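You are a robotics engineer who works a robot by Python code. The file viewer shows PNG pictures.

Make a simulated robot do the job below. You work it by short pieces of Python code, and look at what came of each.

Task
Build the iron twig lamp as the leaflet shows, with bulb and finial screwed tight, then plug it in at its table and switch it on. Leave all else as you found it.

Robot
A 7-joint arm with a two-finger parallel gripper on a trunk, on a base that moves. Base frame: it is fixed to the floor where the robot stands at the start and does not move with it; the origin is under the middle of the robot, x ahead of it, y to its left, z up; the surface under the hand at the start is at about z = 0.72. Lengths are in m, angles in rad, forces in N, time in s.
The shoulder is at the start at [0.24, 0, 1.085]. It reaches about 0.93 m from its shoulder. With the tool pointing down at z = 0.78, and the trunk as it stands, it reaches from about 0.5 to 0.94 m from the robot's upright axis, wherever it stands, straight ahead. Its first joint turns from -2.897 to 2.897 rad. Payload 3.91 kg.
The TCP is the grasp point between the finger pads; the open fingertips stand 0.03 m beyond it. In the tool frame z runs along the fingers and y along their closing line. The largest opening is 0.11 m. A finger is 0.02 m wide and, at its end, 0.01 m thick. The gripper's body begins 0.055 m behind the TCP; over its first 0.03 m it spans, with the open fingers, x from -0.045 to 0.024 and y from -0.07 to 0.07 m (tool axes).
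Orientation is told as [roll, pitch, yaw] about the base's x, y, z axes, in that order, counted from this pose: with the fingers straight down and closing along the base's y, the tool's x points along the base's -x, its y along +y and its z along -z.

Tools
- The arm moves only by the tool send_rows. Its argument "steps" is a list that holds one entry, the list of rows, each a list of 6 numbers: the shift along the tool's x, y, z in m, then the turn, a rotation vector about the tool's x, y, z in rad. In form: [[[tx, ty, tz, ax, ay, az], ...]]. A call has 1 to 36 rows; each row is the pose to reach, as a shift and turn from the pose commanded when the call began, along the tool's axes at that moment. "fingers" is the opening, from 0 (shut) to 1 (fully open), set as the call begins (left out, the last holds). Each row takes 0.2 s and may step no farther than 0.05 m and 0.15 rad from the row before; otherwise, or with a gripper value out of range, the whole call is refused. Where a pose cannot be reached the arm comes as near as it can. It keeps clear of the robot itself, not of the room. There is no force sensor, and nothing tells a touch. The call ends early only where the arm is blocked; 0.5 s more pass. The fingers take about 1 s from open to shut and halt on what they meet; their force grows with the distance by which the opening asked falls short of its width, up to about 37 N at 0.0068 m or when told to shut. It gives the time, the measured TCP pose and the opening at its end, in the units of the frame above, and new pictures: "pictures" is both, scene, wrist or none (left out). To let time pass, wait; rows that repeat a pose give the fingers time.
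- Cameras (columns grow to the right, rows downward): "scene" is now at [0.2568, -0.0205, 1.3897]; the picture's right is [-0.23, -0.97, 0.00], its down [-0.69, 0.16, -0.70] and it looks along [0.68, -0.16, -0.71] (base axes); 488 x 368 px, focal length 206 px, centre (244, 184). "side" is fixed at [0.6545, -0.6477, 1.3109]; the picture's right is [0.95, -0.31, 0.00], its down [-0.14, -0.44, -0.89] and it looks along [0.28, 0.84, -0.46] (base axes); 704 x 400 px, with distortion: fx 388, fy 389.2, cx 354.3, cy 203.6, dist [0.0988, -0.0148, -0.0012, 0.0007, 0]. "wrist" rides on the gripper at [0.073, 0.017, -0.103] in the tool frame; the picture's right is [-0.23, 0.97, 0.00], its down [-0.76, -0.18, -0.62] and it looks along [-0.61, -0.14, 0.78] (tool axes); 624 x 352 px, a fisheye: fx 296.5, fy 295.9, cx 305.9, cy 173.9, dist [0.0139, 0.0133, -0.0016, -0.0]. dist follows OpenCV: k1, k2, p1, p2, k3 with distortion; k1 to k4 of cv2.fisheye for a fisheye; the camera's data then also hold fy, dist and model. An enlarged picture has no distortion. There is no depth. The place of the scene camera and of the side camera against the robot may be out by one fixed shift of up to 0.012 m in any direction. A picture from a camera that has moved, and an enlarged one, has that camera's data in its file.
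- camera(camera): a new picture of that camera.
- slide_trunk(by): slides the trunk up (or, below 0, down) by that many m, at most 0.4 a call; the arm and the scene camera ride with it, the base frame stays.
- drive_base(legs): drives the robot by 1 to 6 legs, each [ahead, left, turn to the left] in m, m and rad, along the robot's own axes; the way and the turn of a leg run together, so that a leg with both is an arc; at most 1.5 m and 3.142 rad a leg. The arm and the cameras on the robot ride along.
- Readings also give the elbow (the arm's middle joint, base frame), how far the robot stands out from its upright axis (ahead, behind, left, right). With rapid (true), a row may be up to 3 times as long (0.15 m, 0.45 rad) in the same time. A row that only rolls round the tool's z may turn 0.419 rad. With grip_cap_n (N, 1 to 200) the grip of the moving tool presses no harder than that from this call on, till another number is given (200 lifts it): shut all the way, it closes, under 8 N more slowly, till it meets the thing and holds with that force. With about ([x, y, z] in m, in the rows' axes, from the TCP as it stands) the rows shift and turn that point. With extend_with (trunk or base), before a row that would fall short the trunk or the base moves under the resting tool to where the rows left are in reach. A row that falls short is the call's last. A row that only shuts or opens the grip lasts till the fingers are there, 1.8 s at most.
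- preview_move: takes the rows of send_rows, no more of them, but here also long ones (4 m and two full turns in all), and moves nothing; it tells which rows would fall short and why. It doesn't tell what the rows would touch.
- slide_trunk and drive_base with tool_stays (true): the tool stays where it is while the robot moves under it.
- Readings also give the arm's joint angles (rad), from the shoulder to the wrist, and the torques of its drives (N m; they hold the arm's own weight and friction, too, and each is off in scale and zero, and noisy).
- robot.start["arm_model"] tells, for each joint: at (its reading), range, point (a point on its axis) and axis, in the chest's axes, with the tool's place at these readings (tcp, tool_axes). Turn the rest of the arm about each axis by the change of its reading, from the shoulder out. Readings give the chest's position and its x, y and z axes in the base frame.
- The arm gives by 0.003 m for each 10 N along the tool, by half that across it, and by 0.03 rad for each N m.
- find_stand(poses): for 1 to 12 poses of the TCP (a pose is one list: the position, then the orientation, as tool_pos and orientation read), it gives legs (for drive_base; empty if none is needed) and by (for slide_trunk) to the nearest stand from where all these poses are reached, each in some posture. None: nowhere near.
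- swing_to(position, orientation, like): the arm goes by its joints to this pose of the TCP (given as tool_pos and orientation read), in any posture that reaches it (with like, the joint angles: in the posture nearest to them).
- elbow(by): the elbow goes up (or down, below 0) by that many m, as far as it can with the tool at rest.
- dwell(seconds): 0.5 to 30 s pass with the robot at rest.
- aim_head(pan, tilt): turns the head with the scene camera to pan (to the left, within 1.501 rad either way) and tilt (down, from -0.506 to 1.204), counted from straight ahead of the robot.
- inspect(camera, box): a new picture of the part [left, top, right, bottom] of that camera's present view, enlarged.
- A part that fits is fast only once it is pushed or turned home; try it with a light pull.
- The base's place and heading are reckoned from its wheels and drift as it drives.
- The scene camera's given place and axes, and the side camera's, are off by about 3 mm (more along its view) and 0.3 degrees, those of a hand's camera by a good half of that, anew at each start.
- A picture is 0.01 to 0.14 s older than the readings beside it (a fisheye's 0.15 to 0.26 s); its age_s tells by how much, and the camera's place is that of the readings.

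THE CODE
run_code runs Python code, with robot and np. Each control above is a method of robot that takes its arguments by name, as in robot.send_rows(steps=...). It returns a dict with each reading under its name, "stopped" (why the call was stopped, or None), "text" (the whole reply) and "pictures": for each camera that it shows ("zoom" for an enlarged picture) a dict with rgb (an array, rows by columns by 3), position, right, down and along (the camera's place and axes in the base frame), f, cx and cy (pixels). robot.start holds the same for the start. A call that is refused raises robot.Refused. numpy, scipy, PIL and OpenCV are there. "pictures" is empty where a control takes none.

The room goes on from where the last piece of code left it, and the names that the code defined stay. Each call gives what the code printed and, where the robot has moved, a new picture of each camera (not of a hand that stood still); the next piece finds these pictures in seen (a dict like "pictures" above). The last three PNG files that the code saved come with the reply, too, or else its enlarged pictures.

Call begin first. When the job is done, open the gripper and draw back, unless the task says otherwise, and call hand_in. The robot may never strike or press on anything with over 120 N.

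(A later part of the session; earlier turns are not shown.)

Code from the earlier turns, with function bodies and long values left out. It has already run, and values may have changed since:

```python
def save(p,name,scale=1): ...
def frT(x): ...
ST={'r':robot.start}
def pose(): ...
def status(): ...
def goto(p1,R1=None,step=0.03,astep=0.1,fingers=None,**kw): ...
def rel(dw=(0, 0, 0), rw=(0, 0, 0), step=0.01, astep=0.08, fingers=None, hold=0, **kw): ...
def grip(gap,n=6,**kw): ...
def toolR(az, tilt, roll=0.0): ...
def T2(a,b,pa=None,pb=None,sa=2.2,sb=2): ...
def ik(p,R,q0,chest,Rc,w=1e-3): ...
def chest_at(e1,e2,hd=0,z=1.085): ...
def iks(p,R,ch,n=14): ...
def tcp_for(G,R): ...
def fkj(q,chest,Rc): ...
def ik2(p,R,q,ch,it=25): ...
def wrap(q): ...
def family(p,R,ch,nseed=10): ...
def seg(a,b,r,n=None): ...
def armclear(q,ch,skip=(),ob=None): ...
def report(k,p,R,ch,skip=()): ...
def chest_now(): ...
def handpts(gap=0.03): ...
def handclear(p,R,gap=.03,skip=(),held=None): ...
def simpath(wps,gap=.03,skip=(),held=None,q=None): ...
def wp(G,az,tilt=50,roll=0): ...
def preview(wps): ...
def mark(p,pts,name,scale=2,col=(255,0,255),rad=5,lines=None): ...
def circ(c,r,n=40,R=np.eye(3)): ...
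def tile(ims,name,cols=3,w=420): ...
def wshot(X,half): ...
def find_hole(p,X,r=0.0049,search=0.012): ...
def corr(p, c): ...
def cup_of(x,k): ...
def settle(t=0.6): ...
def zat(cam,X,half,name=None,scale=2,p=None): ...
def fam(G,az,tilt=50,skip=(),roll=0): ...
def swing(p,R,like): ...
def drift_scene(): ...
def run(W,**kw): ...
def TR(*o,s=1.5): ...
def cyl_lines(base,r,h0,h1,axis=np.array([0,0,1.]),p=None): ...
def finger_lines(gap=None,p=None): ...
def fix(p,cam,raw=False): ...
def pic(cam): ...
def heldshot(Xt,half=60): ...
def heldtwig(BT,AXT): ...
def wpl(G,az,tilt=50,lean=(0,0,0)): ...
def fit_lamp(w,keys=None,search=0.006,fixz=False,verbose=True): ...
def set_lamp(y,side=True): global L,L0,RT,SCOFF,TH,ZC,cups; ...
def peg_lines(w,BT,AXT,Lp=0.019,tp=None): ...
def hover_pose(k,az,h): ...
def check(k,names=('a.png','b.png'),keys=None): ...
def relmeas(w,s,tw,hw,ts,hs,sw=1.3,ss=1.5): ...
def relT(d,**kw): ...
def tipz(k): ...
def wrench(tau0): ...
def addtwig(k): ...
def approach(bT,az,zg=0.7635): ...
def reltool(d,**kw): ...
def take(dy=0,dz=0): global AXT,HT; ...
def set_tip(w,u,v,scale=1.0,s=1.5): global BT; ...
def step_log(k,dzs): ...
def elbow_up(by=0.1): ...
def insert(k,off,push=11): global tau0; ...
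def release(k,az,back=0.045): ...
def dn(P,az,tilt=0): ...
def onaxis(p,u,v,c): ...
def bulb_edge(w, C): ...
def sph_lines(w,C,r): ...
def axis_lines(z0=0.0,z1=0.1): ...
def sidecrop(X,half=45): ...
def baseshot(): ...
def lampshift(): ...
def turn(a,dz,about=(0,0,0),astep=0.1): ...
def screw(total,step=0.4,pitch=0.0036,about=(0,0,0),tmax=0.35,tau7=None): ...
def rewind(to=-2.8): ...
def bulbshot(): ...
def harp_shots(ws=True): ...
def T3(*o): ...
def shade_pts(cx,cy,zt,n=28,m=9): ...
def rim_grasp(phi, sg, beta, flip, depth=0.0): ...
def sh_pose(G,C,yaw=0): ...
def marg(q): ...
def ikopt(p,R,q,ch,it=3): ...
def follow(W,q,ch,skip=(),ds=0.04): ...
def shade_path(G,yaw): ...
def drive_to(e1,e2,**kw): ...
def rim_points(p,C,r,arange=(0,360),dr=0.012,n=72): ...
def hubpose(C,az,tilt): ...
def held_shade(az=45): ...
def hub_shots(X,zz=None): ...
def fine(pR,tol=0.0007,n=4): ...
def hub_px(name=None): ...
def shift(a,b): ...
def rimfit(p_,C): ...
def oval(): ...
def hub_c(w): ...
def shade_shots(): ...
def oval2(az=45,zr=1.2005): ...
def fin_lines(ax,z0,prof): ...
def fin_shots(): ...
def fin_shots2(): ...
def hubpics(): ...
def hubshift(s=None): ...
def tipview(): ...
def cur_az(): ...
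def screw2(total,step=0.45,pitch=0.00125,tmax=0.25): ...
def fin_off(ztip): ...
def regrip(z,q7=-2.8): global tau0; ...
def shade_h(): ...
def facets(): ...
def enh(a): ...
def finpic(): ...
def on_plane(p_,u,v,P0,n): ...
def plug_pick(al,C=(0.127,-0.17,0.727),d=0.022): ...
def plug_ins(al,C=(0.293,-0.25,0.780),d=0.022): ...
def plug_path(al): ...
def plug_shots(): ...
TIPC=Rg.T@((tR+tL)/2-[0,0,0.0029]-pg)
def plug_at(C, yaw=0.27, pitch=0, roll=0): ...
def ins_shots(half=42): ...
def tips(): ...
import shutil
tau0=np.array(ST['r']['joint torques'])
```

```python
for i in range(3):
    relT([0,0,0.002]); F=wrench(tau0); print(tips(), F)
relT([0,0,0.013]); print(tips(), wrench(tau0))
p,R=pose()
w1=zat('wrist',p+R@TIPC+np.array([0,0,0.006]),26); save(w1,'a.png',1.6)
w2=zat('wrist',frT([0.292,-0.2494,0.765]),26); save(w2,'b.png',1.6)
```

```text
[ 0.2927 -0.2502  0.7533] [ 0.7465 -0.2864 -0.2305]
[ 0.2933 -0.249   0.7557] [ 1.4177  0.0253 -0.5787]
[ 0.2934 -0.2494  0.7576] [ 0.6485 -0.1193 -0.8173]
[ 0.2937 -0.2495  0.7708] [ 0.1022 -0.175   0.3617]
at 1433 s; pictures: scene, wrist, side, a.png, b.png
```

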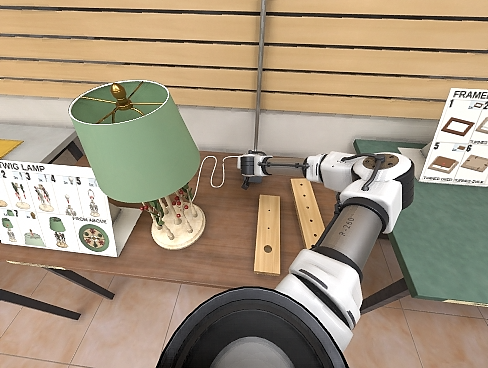

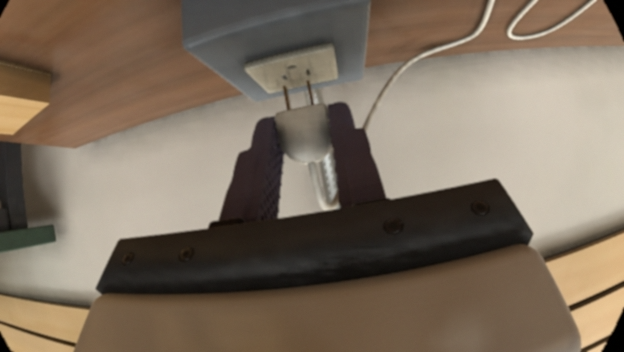

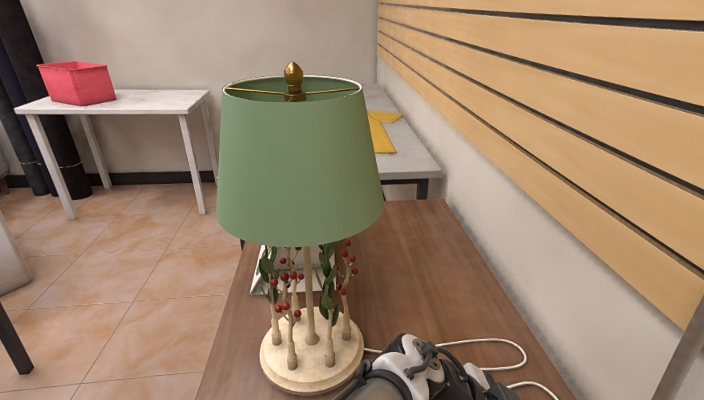

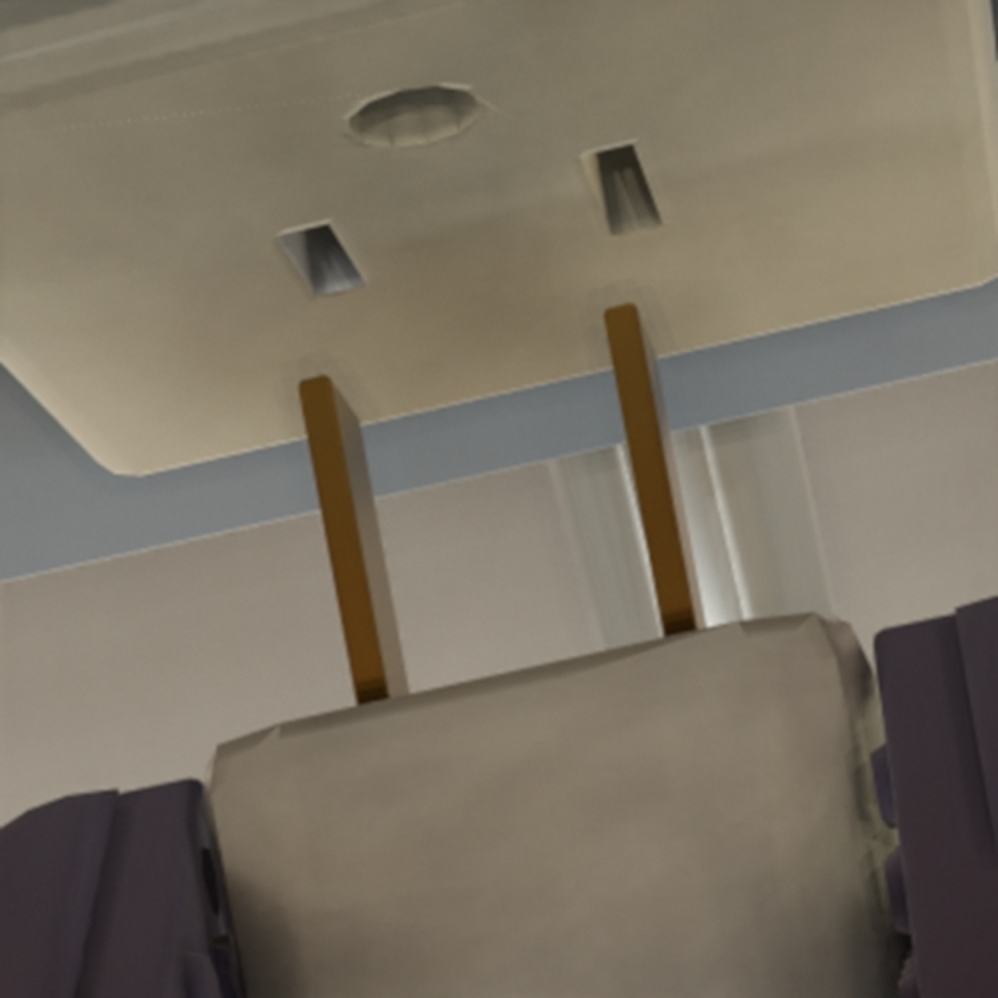

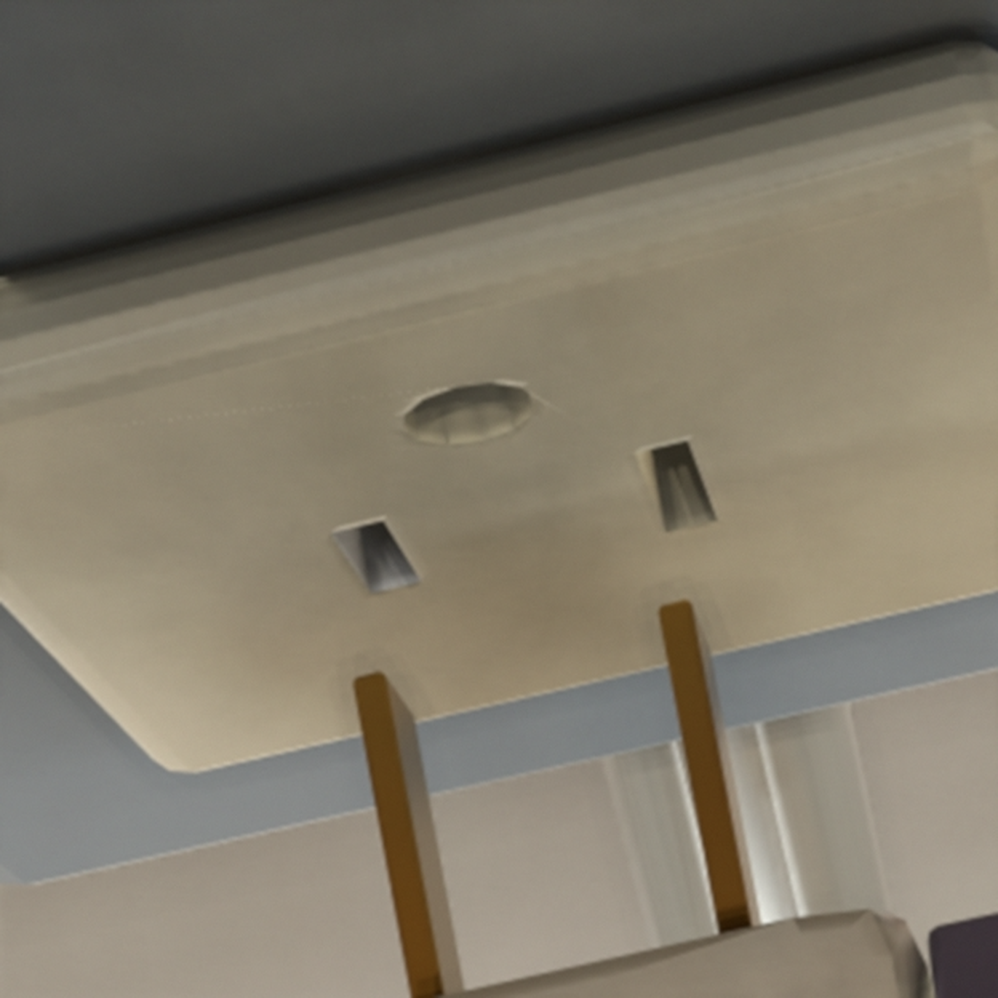

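```python
relT([-0.001,0.0002,-0.003]); print(tips())
tau0=np.array(ST['r']['joint torques'])
relT([0,0,-0.006]); print(tips(), wrench(tau0))
w=ins_shots(30); shutil.copy('a.png','b.png')
relT([0,0,-0.008],step=0.004); print(tips(), wrench(tau0))
w=ins_shots(30); shutil.copy('a.png','c.png')
for d in (0.0015,0.0015,-0.003,-0.0015,-0.0015,0.003):
    relT([0,d,0]); print(d,tips(), wrench(tau0))
w=ins_shots(30)
```

```text
[ 0.293  -0.2491  0.7687]
[ 0.2929 -0.2498  0.7608] [-1.0946 -0.2521  1.1939]
tips [ 0.2929 -0.2498  0.7608] axis [-0.0028 -0.0011 -1.    ] side [ 0.0053  1.     -0.0011]
[ 0.2913 -0.2496  0.7528] [-0.8677 -0.4844  0.38  ]
tips [ 0.2913 -0.2496  0.7528] axis [-0.0018  0.0002 -1.    ] side [0.0027 1.     0.0002]
0.0015 [ 0.2929 -0.2477  0.7539] [-1.2569 -1.0881  0.6332]
0.0015 [ 0.2916 -0.2459  0.7536] [-0.6112 -0.5144  0.1439]
-0.003 [ 0.2922 -0.2493  0.7538] [-2.412  -0.7101  0.9044]
-0.0015 [ 0.2925 -0.2501  0.7535] [-0.5446 -0.3519  0.3827]
-0.0015 [ 0.2921 -0.2535  0.7532] [-0.7397 -0.6531  0.3553]
0.003 [ 0.2925 -0.249   0.7541] [-1.8584 -0.5092  1.0118]
tips [ 0.2925 -0.249   0.7541] axis [-0.0028 -0.0005 -1.    ] side [ 0.0035  1.     -0.0005]
at 1444 s; pictures: scene, wrist, side, b.png, c.png, a.png
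```

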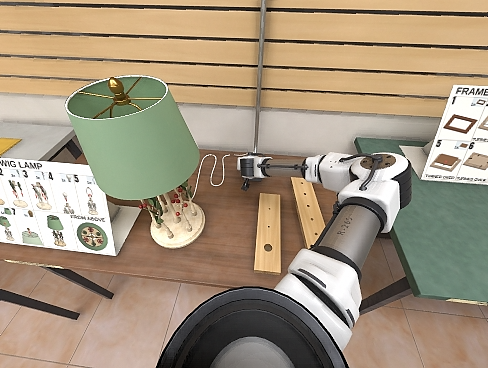

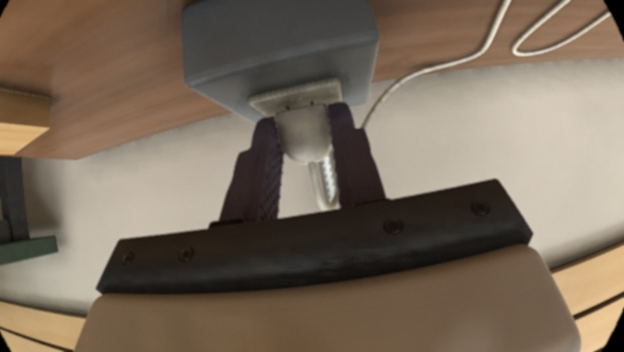

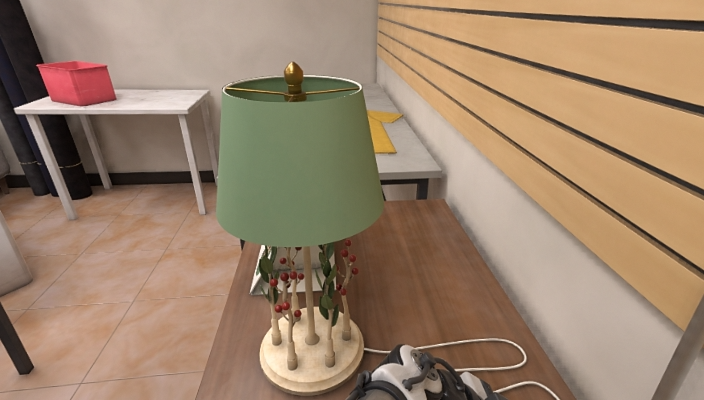

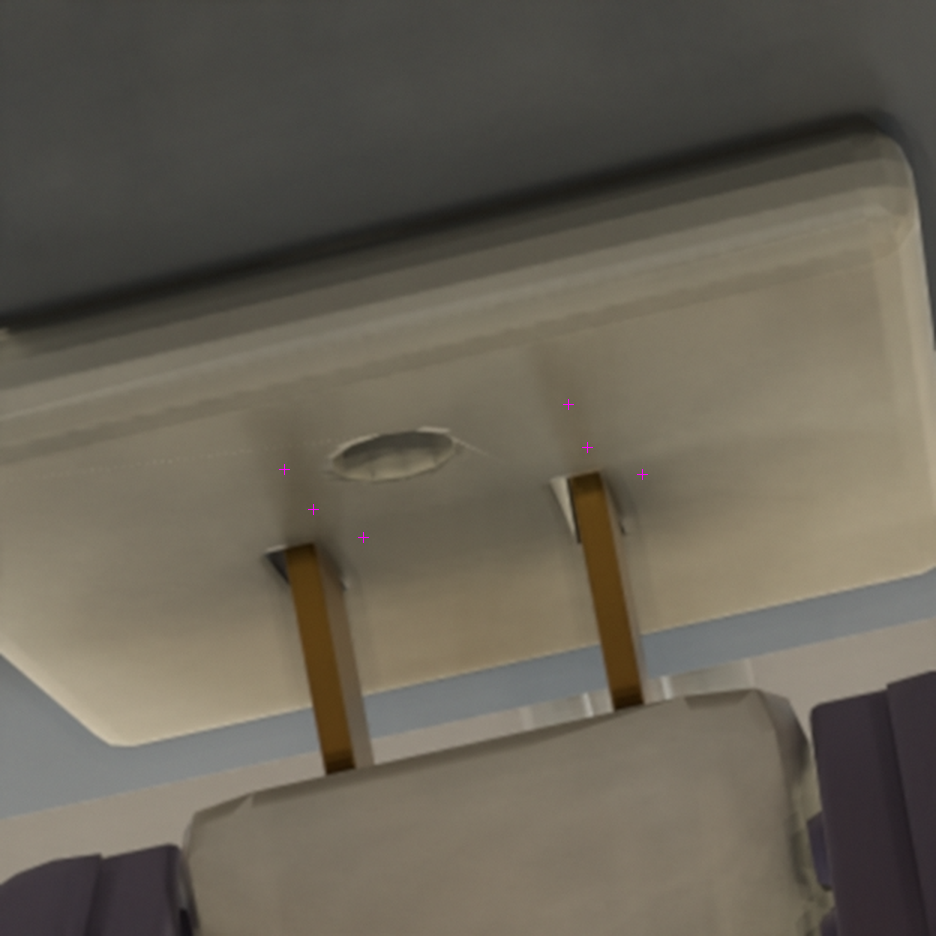

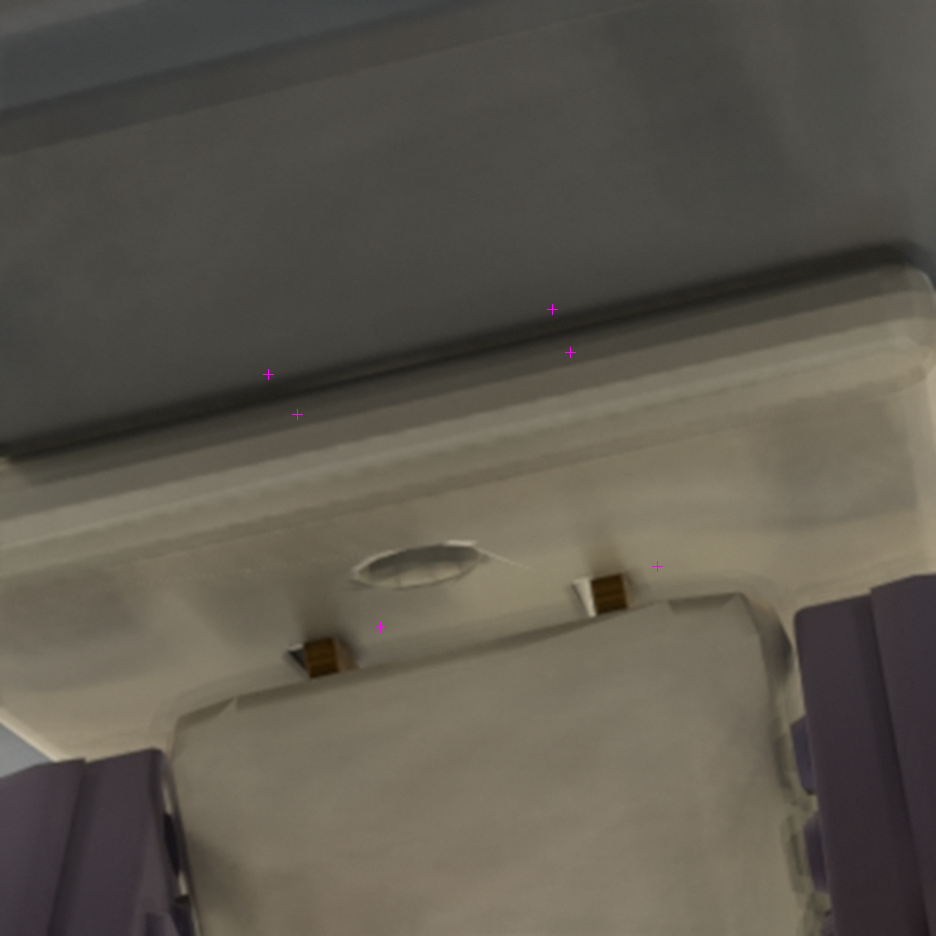

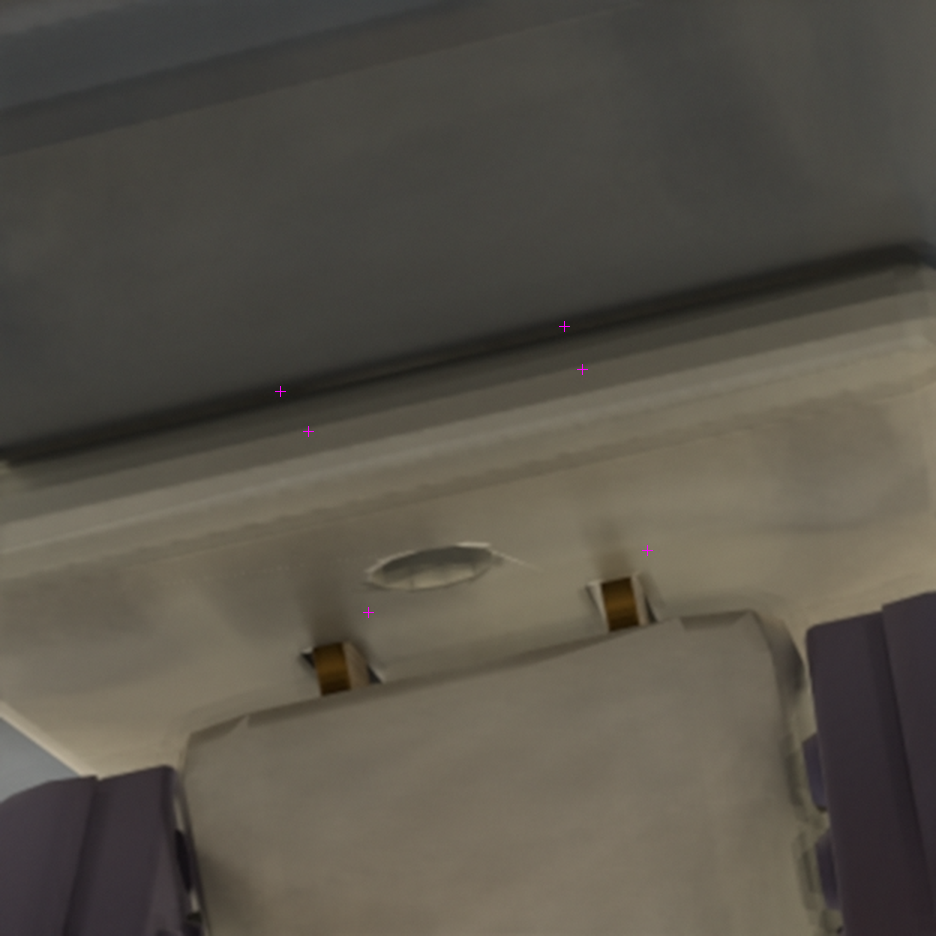

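```python
relT([-0.0005,-0.0002,-0.002]); print(tips(), wrench(tau0))
w=ins_shots(30); shutil.copy('a.png','b.png')
for i in range(9):
    relT([-0.0002,0,-0.002]); F=wrench(tau0); print(tips(), F, ST['r']['stopped'], ST['r'].get('opening'))
    if F[2]>23: break
w=ins_shots(30)
print(ST['r']['text'])
```

```text
[ 0.291  -0.2491  0.753 ] [-1.8549 -0.3994  0.7728]
tips [ 0.291  -0.2491  0.753 ] axis [-0.0028 -0.0005 -1.    ] side [ 0.0035  1.     -0.0005]
[ 0.2919 -0.2486  0.75  ] [-0.3511 -0.7805  2.7135] None None
[ 0.2919 -0.2486  0.75  ] [ 1.3937 -0.4644  6.5154] None None
[ 0.2918 -0.2486  0.7499] [ 3.4272 -0.4089  7.7869] None None
[ 0.292  -0.2486  0.75  ] [ 3.6276 -0.0007 12.3615] None None
[ 0.291  -0.2488  0.7499] [ 2.0513 -0.4146 16.5499] None None
[ 0.291  -0.2488  0.7499] [ 1.308  -2.528  20.3525] None None
[ 0.291  -0.2488  0.7499] [ 0.5589 -1.3593 21.062 ] None None
[ 0.2912 -0.2488  0.7499] [ 2.8684 -2.2269 26.3711] None None
tips [ 0.2912 -0.2488  0.7499] axis [ 0.0302  0.0008 -0.9995] side [0.0029 1.     0.0009]
time: 1453.0
tool_pos: [0.945, -0.4117, 0.7925]
orientation: [-0.002, -0.905, -0.24]
finger_gap: 0.0259
joint angles: [0.721, 1.607, -2.082, 1.738, 0.421, -0.862, 1.712]
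joint torques: [-1.68, 4.41, -3.92, 2.79, 3.05, 1.04, -0.06]
elbow: [0.5452, -0.5739, 1.0948]
trunk travel left (down, up): [-0.612, 0.071]
robot x, y, heading: [0.0761, -0.2423, -0.224]
stands out: [0.914, 0.34, 0.34, 0.34]
chest position: [0.2113, -0.2747, 1.0987]
chest axes: [[0.9745, -0.2242, 0.0026], [0.2242, 0.9745, 0.0002], [-0.0026, 0.0004, 1.0]]
head pan, tilt: [0.099, 0.852]
at 1453 s; pictures: scene, wrist, side, b.png, a.png
```

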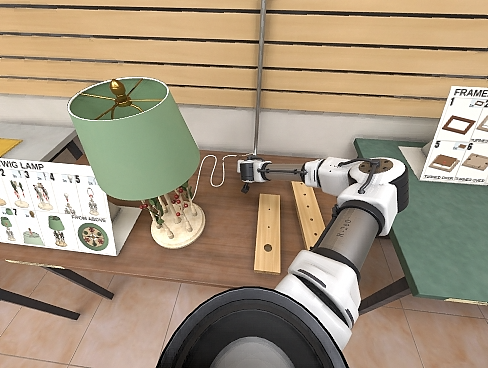

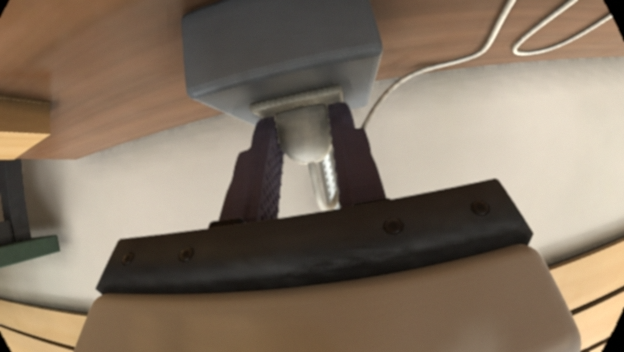

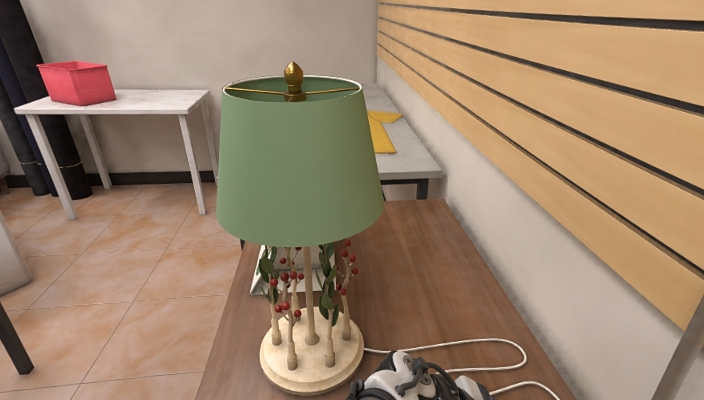

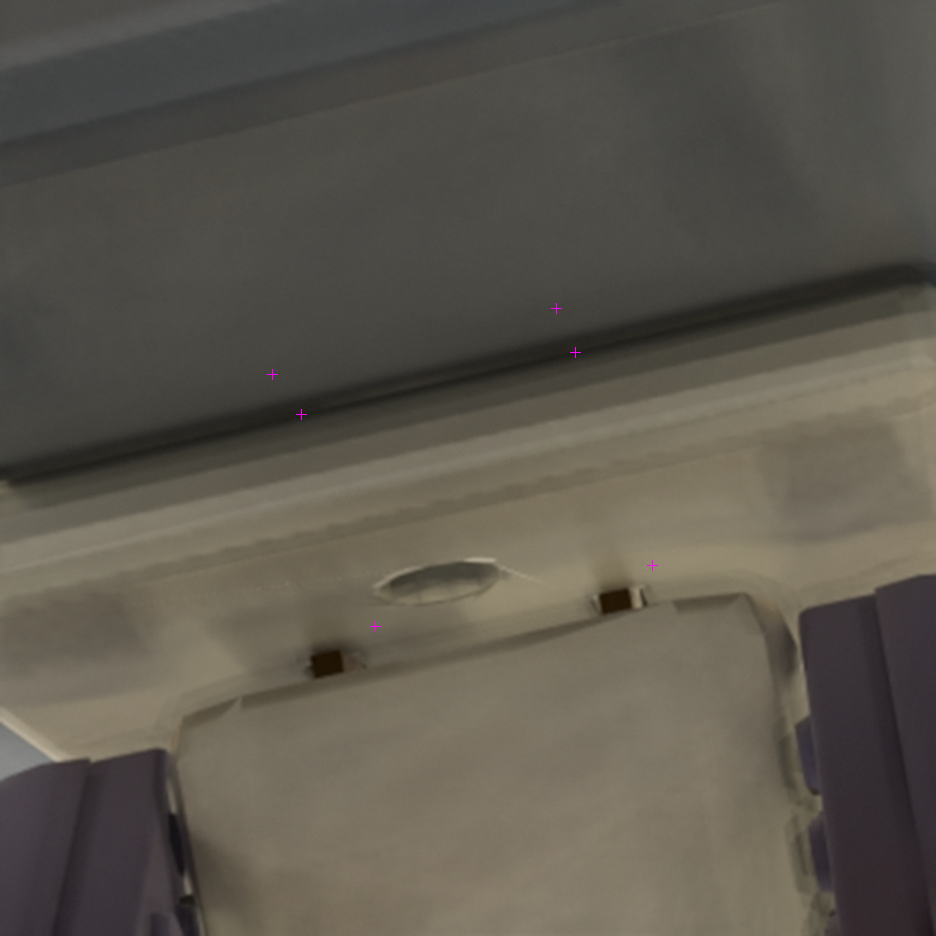

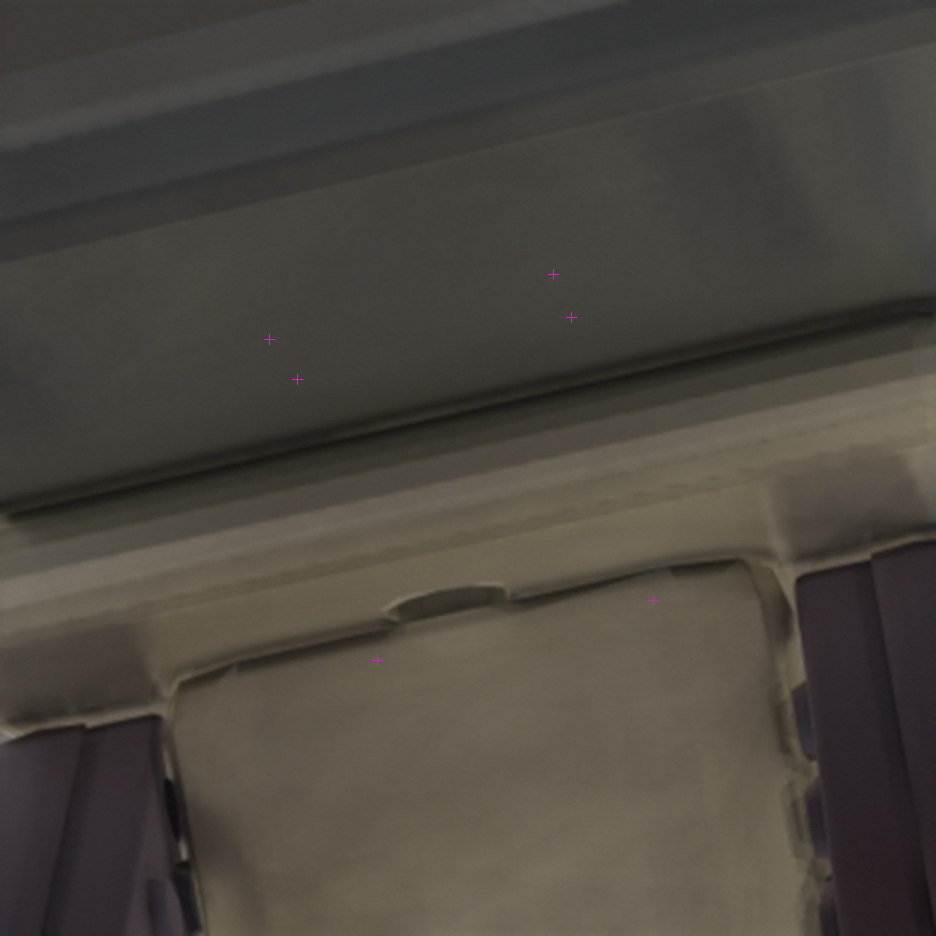

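```python
for i in range(14):
    Fz=wrench(tau0)[2]
    relT([0.0002 if Fz>2.5 else 0,0,0.003 if Fz>9 else 0.002 if Fz>2.5 else 0.001]); F=wrench(tau0); print(tips(), F, ST['r']['stopped'])
    if F[2]<-3 or tips()[2]>0.7515: break
w=ins_shots(30)
```

```text
[ 0.2909 -0.2487  0.7498] [ 0.5747 -1.8868 21.8179] None
[ 0.2909 -0.2487  0.7499] [ 0.3046 -2.4662 17.1491] None
[ 0.2908 -0.2487  0.7498] [ 1.063  -0.8839 11.8327] None
[ 0.2907 -0.2487  0.7498] [ 0.0401 -0.8223  6.2544] None
[ 0.2907 -0.2487  0.7498] [-0.336  -0.5678  3.6978] None
[ 0.2908 -0.2493  0.7513] [ 0.2972 -0.0526 -0.0275] None
[ 0.2908 -0.2511  0.7513] [-0.7486 -0.367   0.71  ] None
[ 0.2906 -0.2496  0.7542] [-0.1378 -0.4588 -0.0288] None
tips [ 0.2906 -0.2496  0.7542] axis [-0.0018 -0.0011 -1.    ] side [ 0.0043  1.     -0.0011]
at 1461 s; pictures: scene, wrist, side, a.png
```

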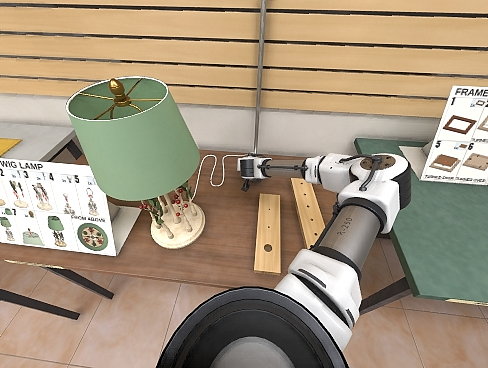

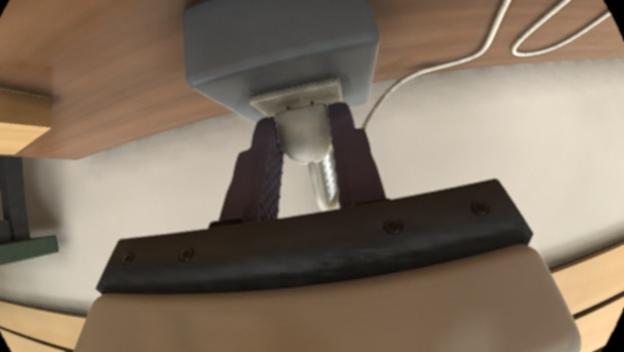

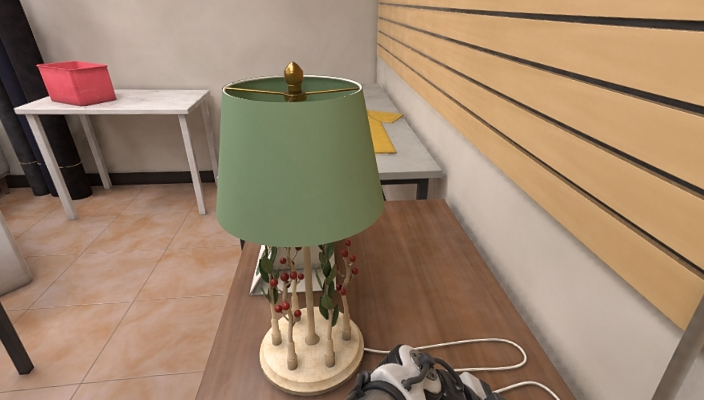

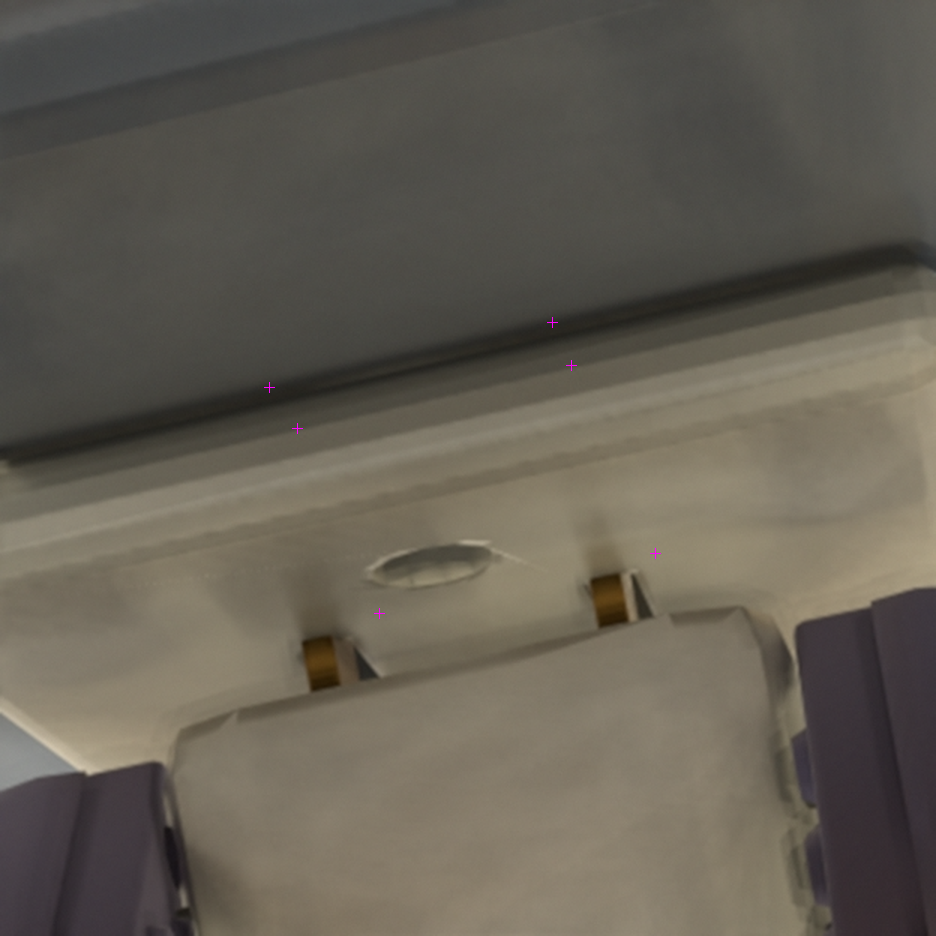

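```python
p,R=plug_at([0.2908,-0.2492,0.7545],pitch=6)
goto(p,R,0.01,0.05); settle(); fine((p,R),0.0006,3)
tau0=np.array(ST['r']['joint torques'])
w=ins_shots(30); shutil.copy('a.png','b.png')
for i in range(9):
    relT([-0.0001,0,-0.002]); F=wrench(tau0); print(tips(), F, ST['r']['stopped'])
    if F[2]>15: break
w=ins_shots(30)
```

```text
fine err [ 0.0002 -0.0005  0.0003]
tips [ 0.2905 -0.2488  0.7542] axis [-0.1066 -0.0029 -0.9943] side [-0.0062  1.     -0.0022]
[ 0.2898 -0.249   0.7525] [ 1.1774  0.3021 -0.4249] None
[ 0.2897 -0.2487  0.7514] [ 0.3607  0.3289 -0.6158] None
[ 0.2905 -0.249   0.7504] [1.3147 0.4214 2.7879] None
[ 0.2909 -0.2491  0.7503] [-0.4865 -0.3789  7.4783] None
[ 0.2911 -0.2489  0.7501] [ 0.3699 -0.366  10.3595] None
[ 0.2918 -0.247   0.7508] [ 1.6563  0.84   13.2845] None
[ 0.2919 -0.247   0.7506] [ 2.6634  0.1632 15.6834] None
tips [ 0.2919 -0.247   0.7506] axis [-0.0837  0.0006 -0.9965] side [-0.0087  1.      0.0014]
at 1474 s; pictures: scene, wrist, side, b.png, a.png
```

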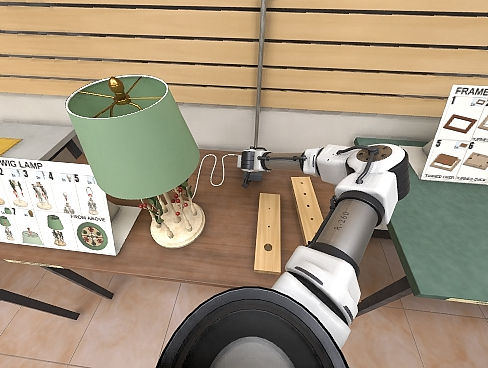

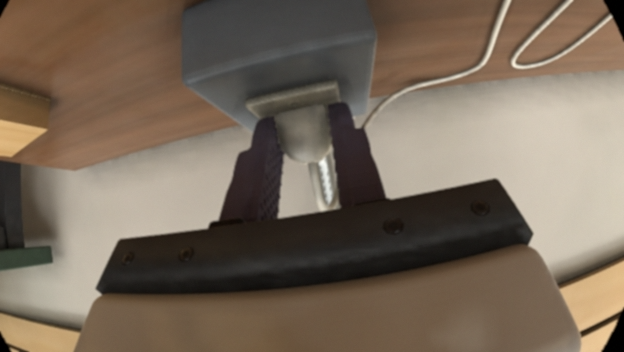

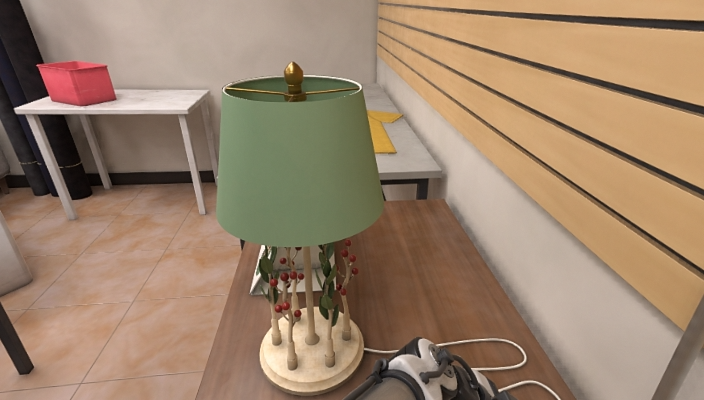

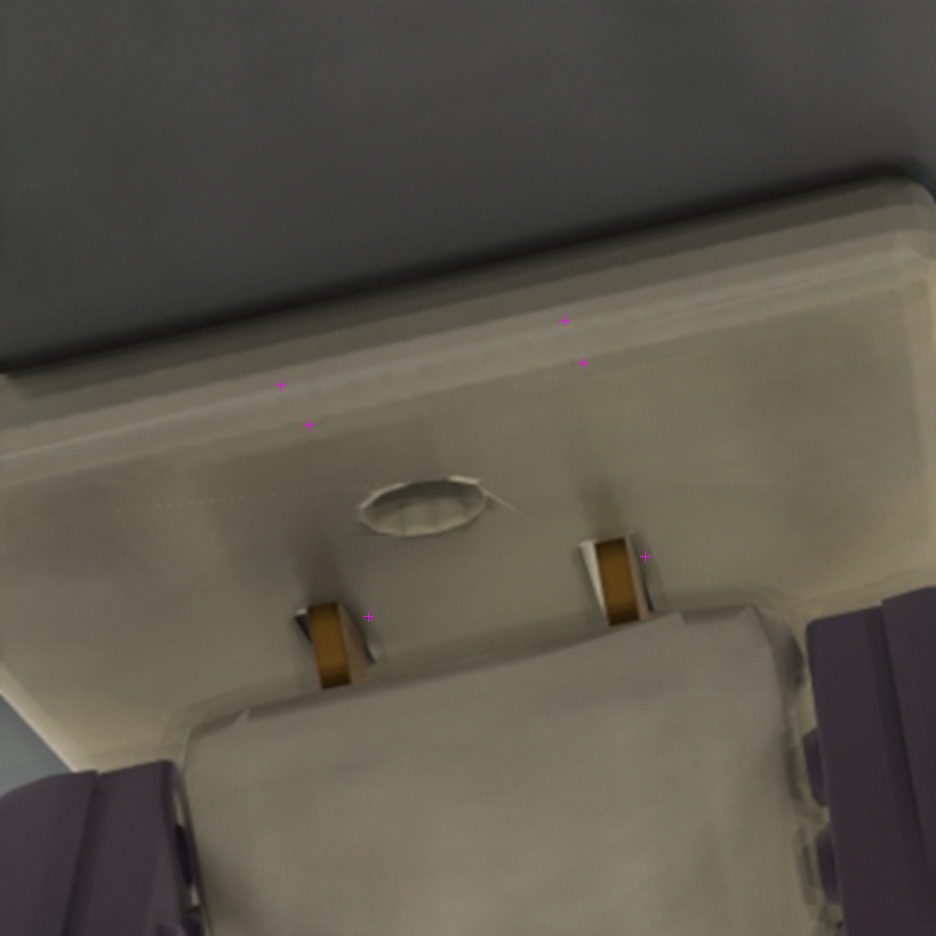

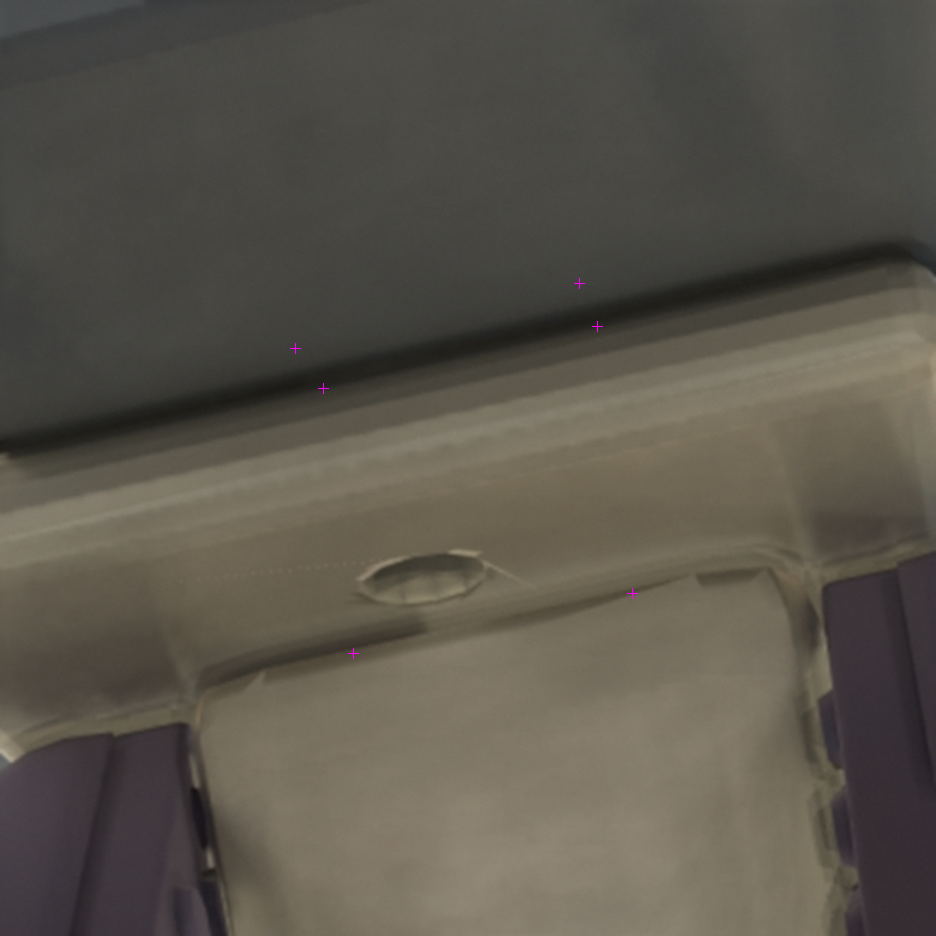

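```python
def pulltest(zmax=0.752,Fmin=-3):
    for i in range(16):
        Fz=wrench(tau0)[2]
        relT([0,0,0.003 if Fz>9 else 0.002 if Fz>2.5 else 0.001]); F=wrench(tau0); print(tips(), F, ST['r']['stopped'])
        if F[2]<Fmin or tips()[2]>zmax: break
pulltest(0.7525)
w=ins_shots(30)
```

```text
[ 0.2916 -0.2469  0.7508] [ 1.7906 -0.0533 11.9412] None
[ 0.2912 -0.2469  0.7509] [3.2087 0.5968 6.319 ] None
[ 0.2908 -0.2471  0.751 ] [1.9003 0.9097 3.1409] None
[ 0.2904 -0.2489  0.7505] [-0.3534  0.0572  0.1543] None
[ 0.2904 -0.2489  0.7505] [ 1.256   0.7992 -0.2913] None
[ 0.2901 -0.2473  0.7523] [-0.7768 -0.078   0.6156] None
[ 0.2915 -0.2483  0.7533] [ 0.3094  0.417  -0.1473] None
tips [ 0.2915 -0.2483  0.7533] axis [-0.1066 -0.0025 -0.9943] side [-0.0089  1.     -0.0015]
at 1481 s; pictures: scene, wrist, side, a.png
```

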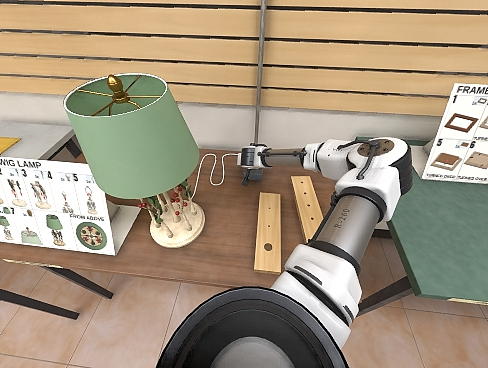

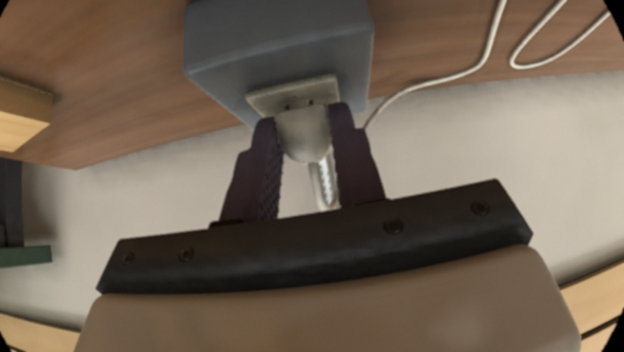

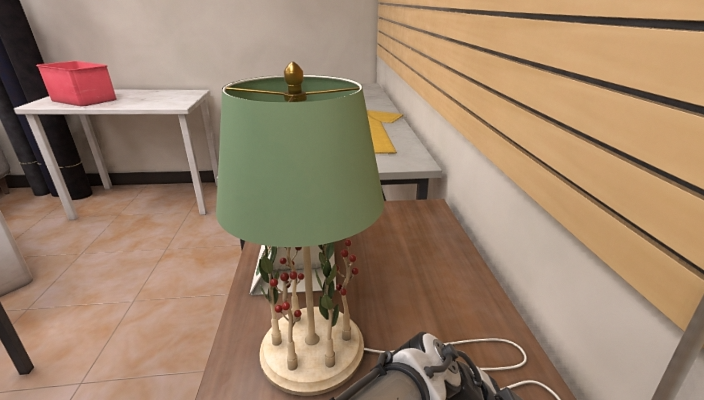

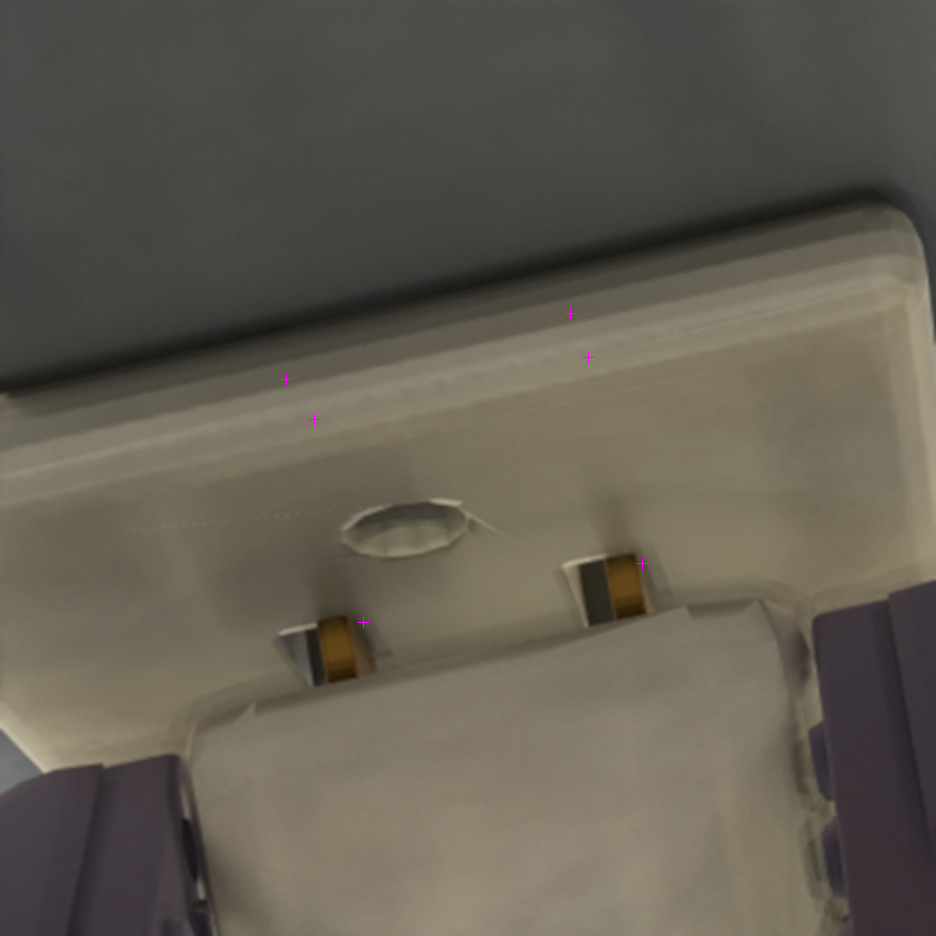

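```python
p,R=plug_at([0.2920,-0.2493,0.7540],pitch=1.0)
goto(p,R,0.01,0.05); settle(); fine((p,R),0.0006,3)
tau0=np.array(ST['r']['joint torques'])
w=ins_shots(30); shutil.copy('a.png','b.png')
s=zat('scene',frT([0.29,-0.2,0.79]),40); save(s,'c.png',2)
for i in range(5):
    relT([0,0,-0.002 if tips()[2]>0.752 else -0.0012]); F=wrench(tau0); print(tips(), F, ST['r']['stopped'])
    if F[2]>1.5 and tips()[2]<0.7506: break
w=ins_shots(30)
```

```text
fine err [-0.0008 -0.0017  0.0008]
tips [ 0.2927 -0.2476  0.7532] axis [-0.0188  0.     -0.9998] side [-0.0063  1.      0.0001]
[ 0.2923 -0.2481  0.7515] [-0.7123  0.2491 -0.7007] None
[ 0.2923 -0.2491  0.7507] [-1.6164 -0.3852  1.22  ] None
[ 0.2922 -0.249   0.7508] [-3.137  -0.6358  5.2308] None
[ 0.2923 -0.2491  0.7508] [-1.0056 -0.5849  6.4483] None
[ 0.2923 -0.2491  0.7508] [-2.306  -1.0296  8.4192] None
tips [ 0.2923 -0.2491  0.7508] axis [-0.0108  0.002  -0.9999] side [-0.0085  1.      0.0021]
at 1491 s; pictures: scene, wrist, side, b.png, c.png, a.png
```

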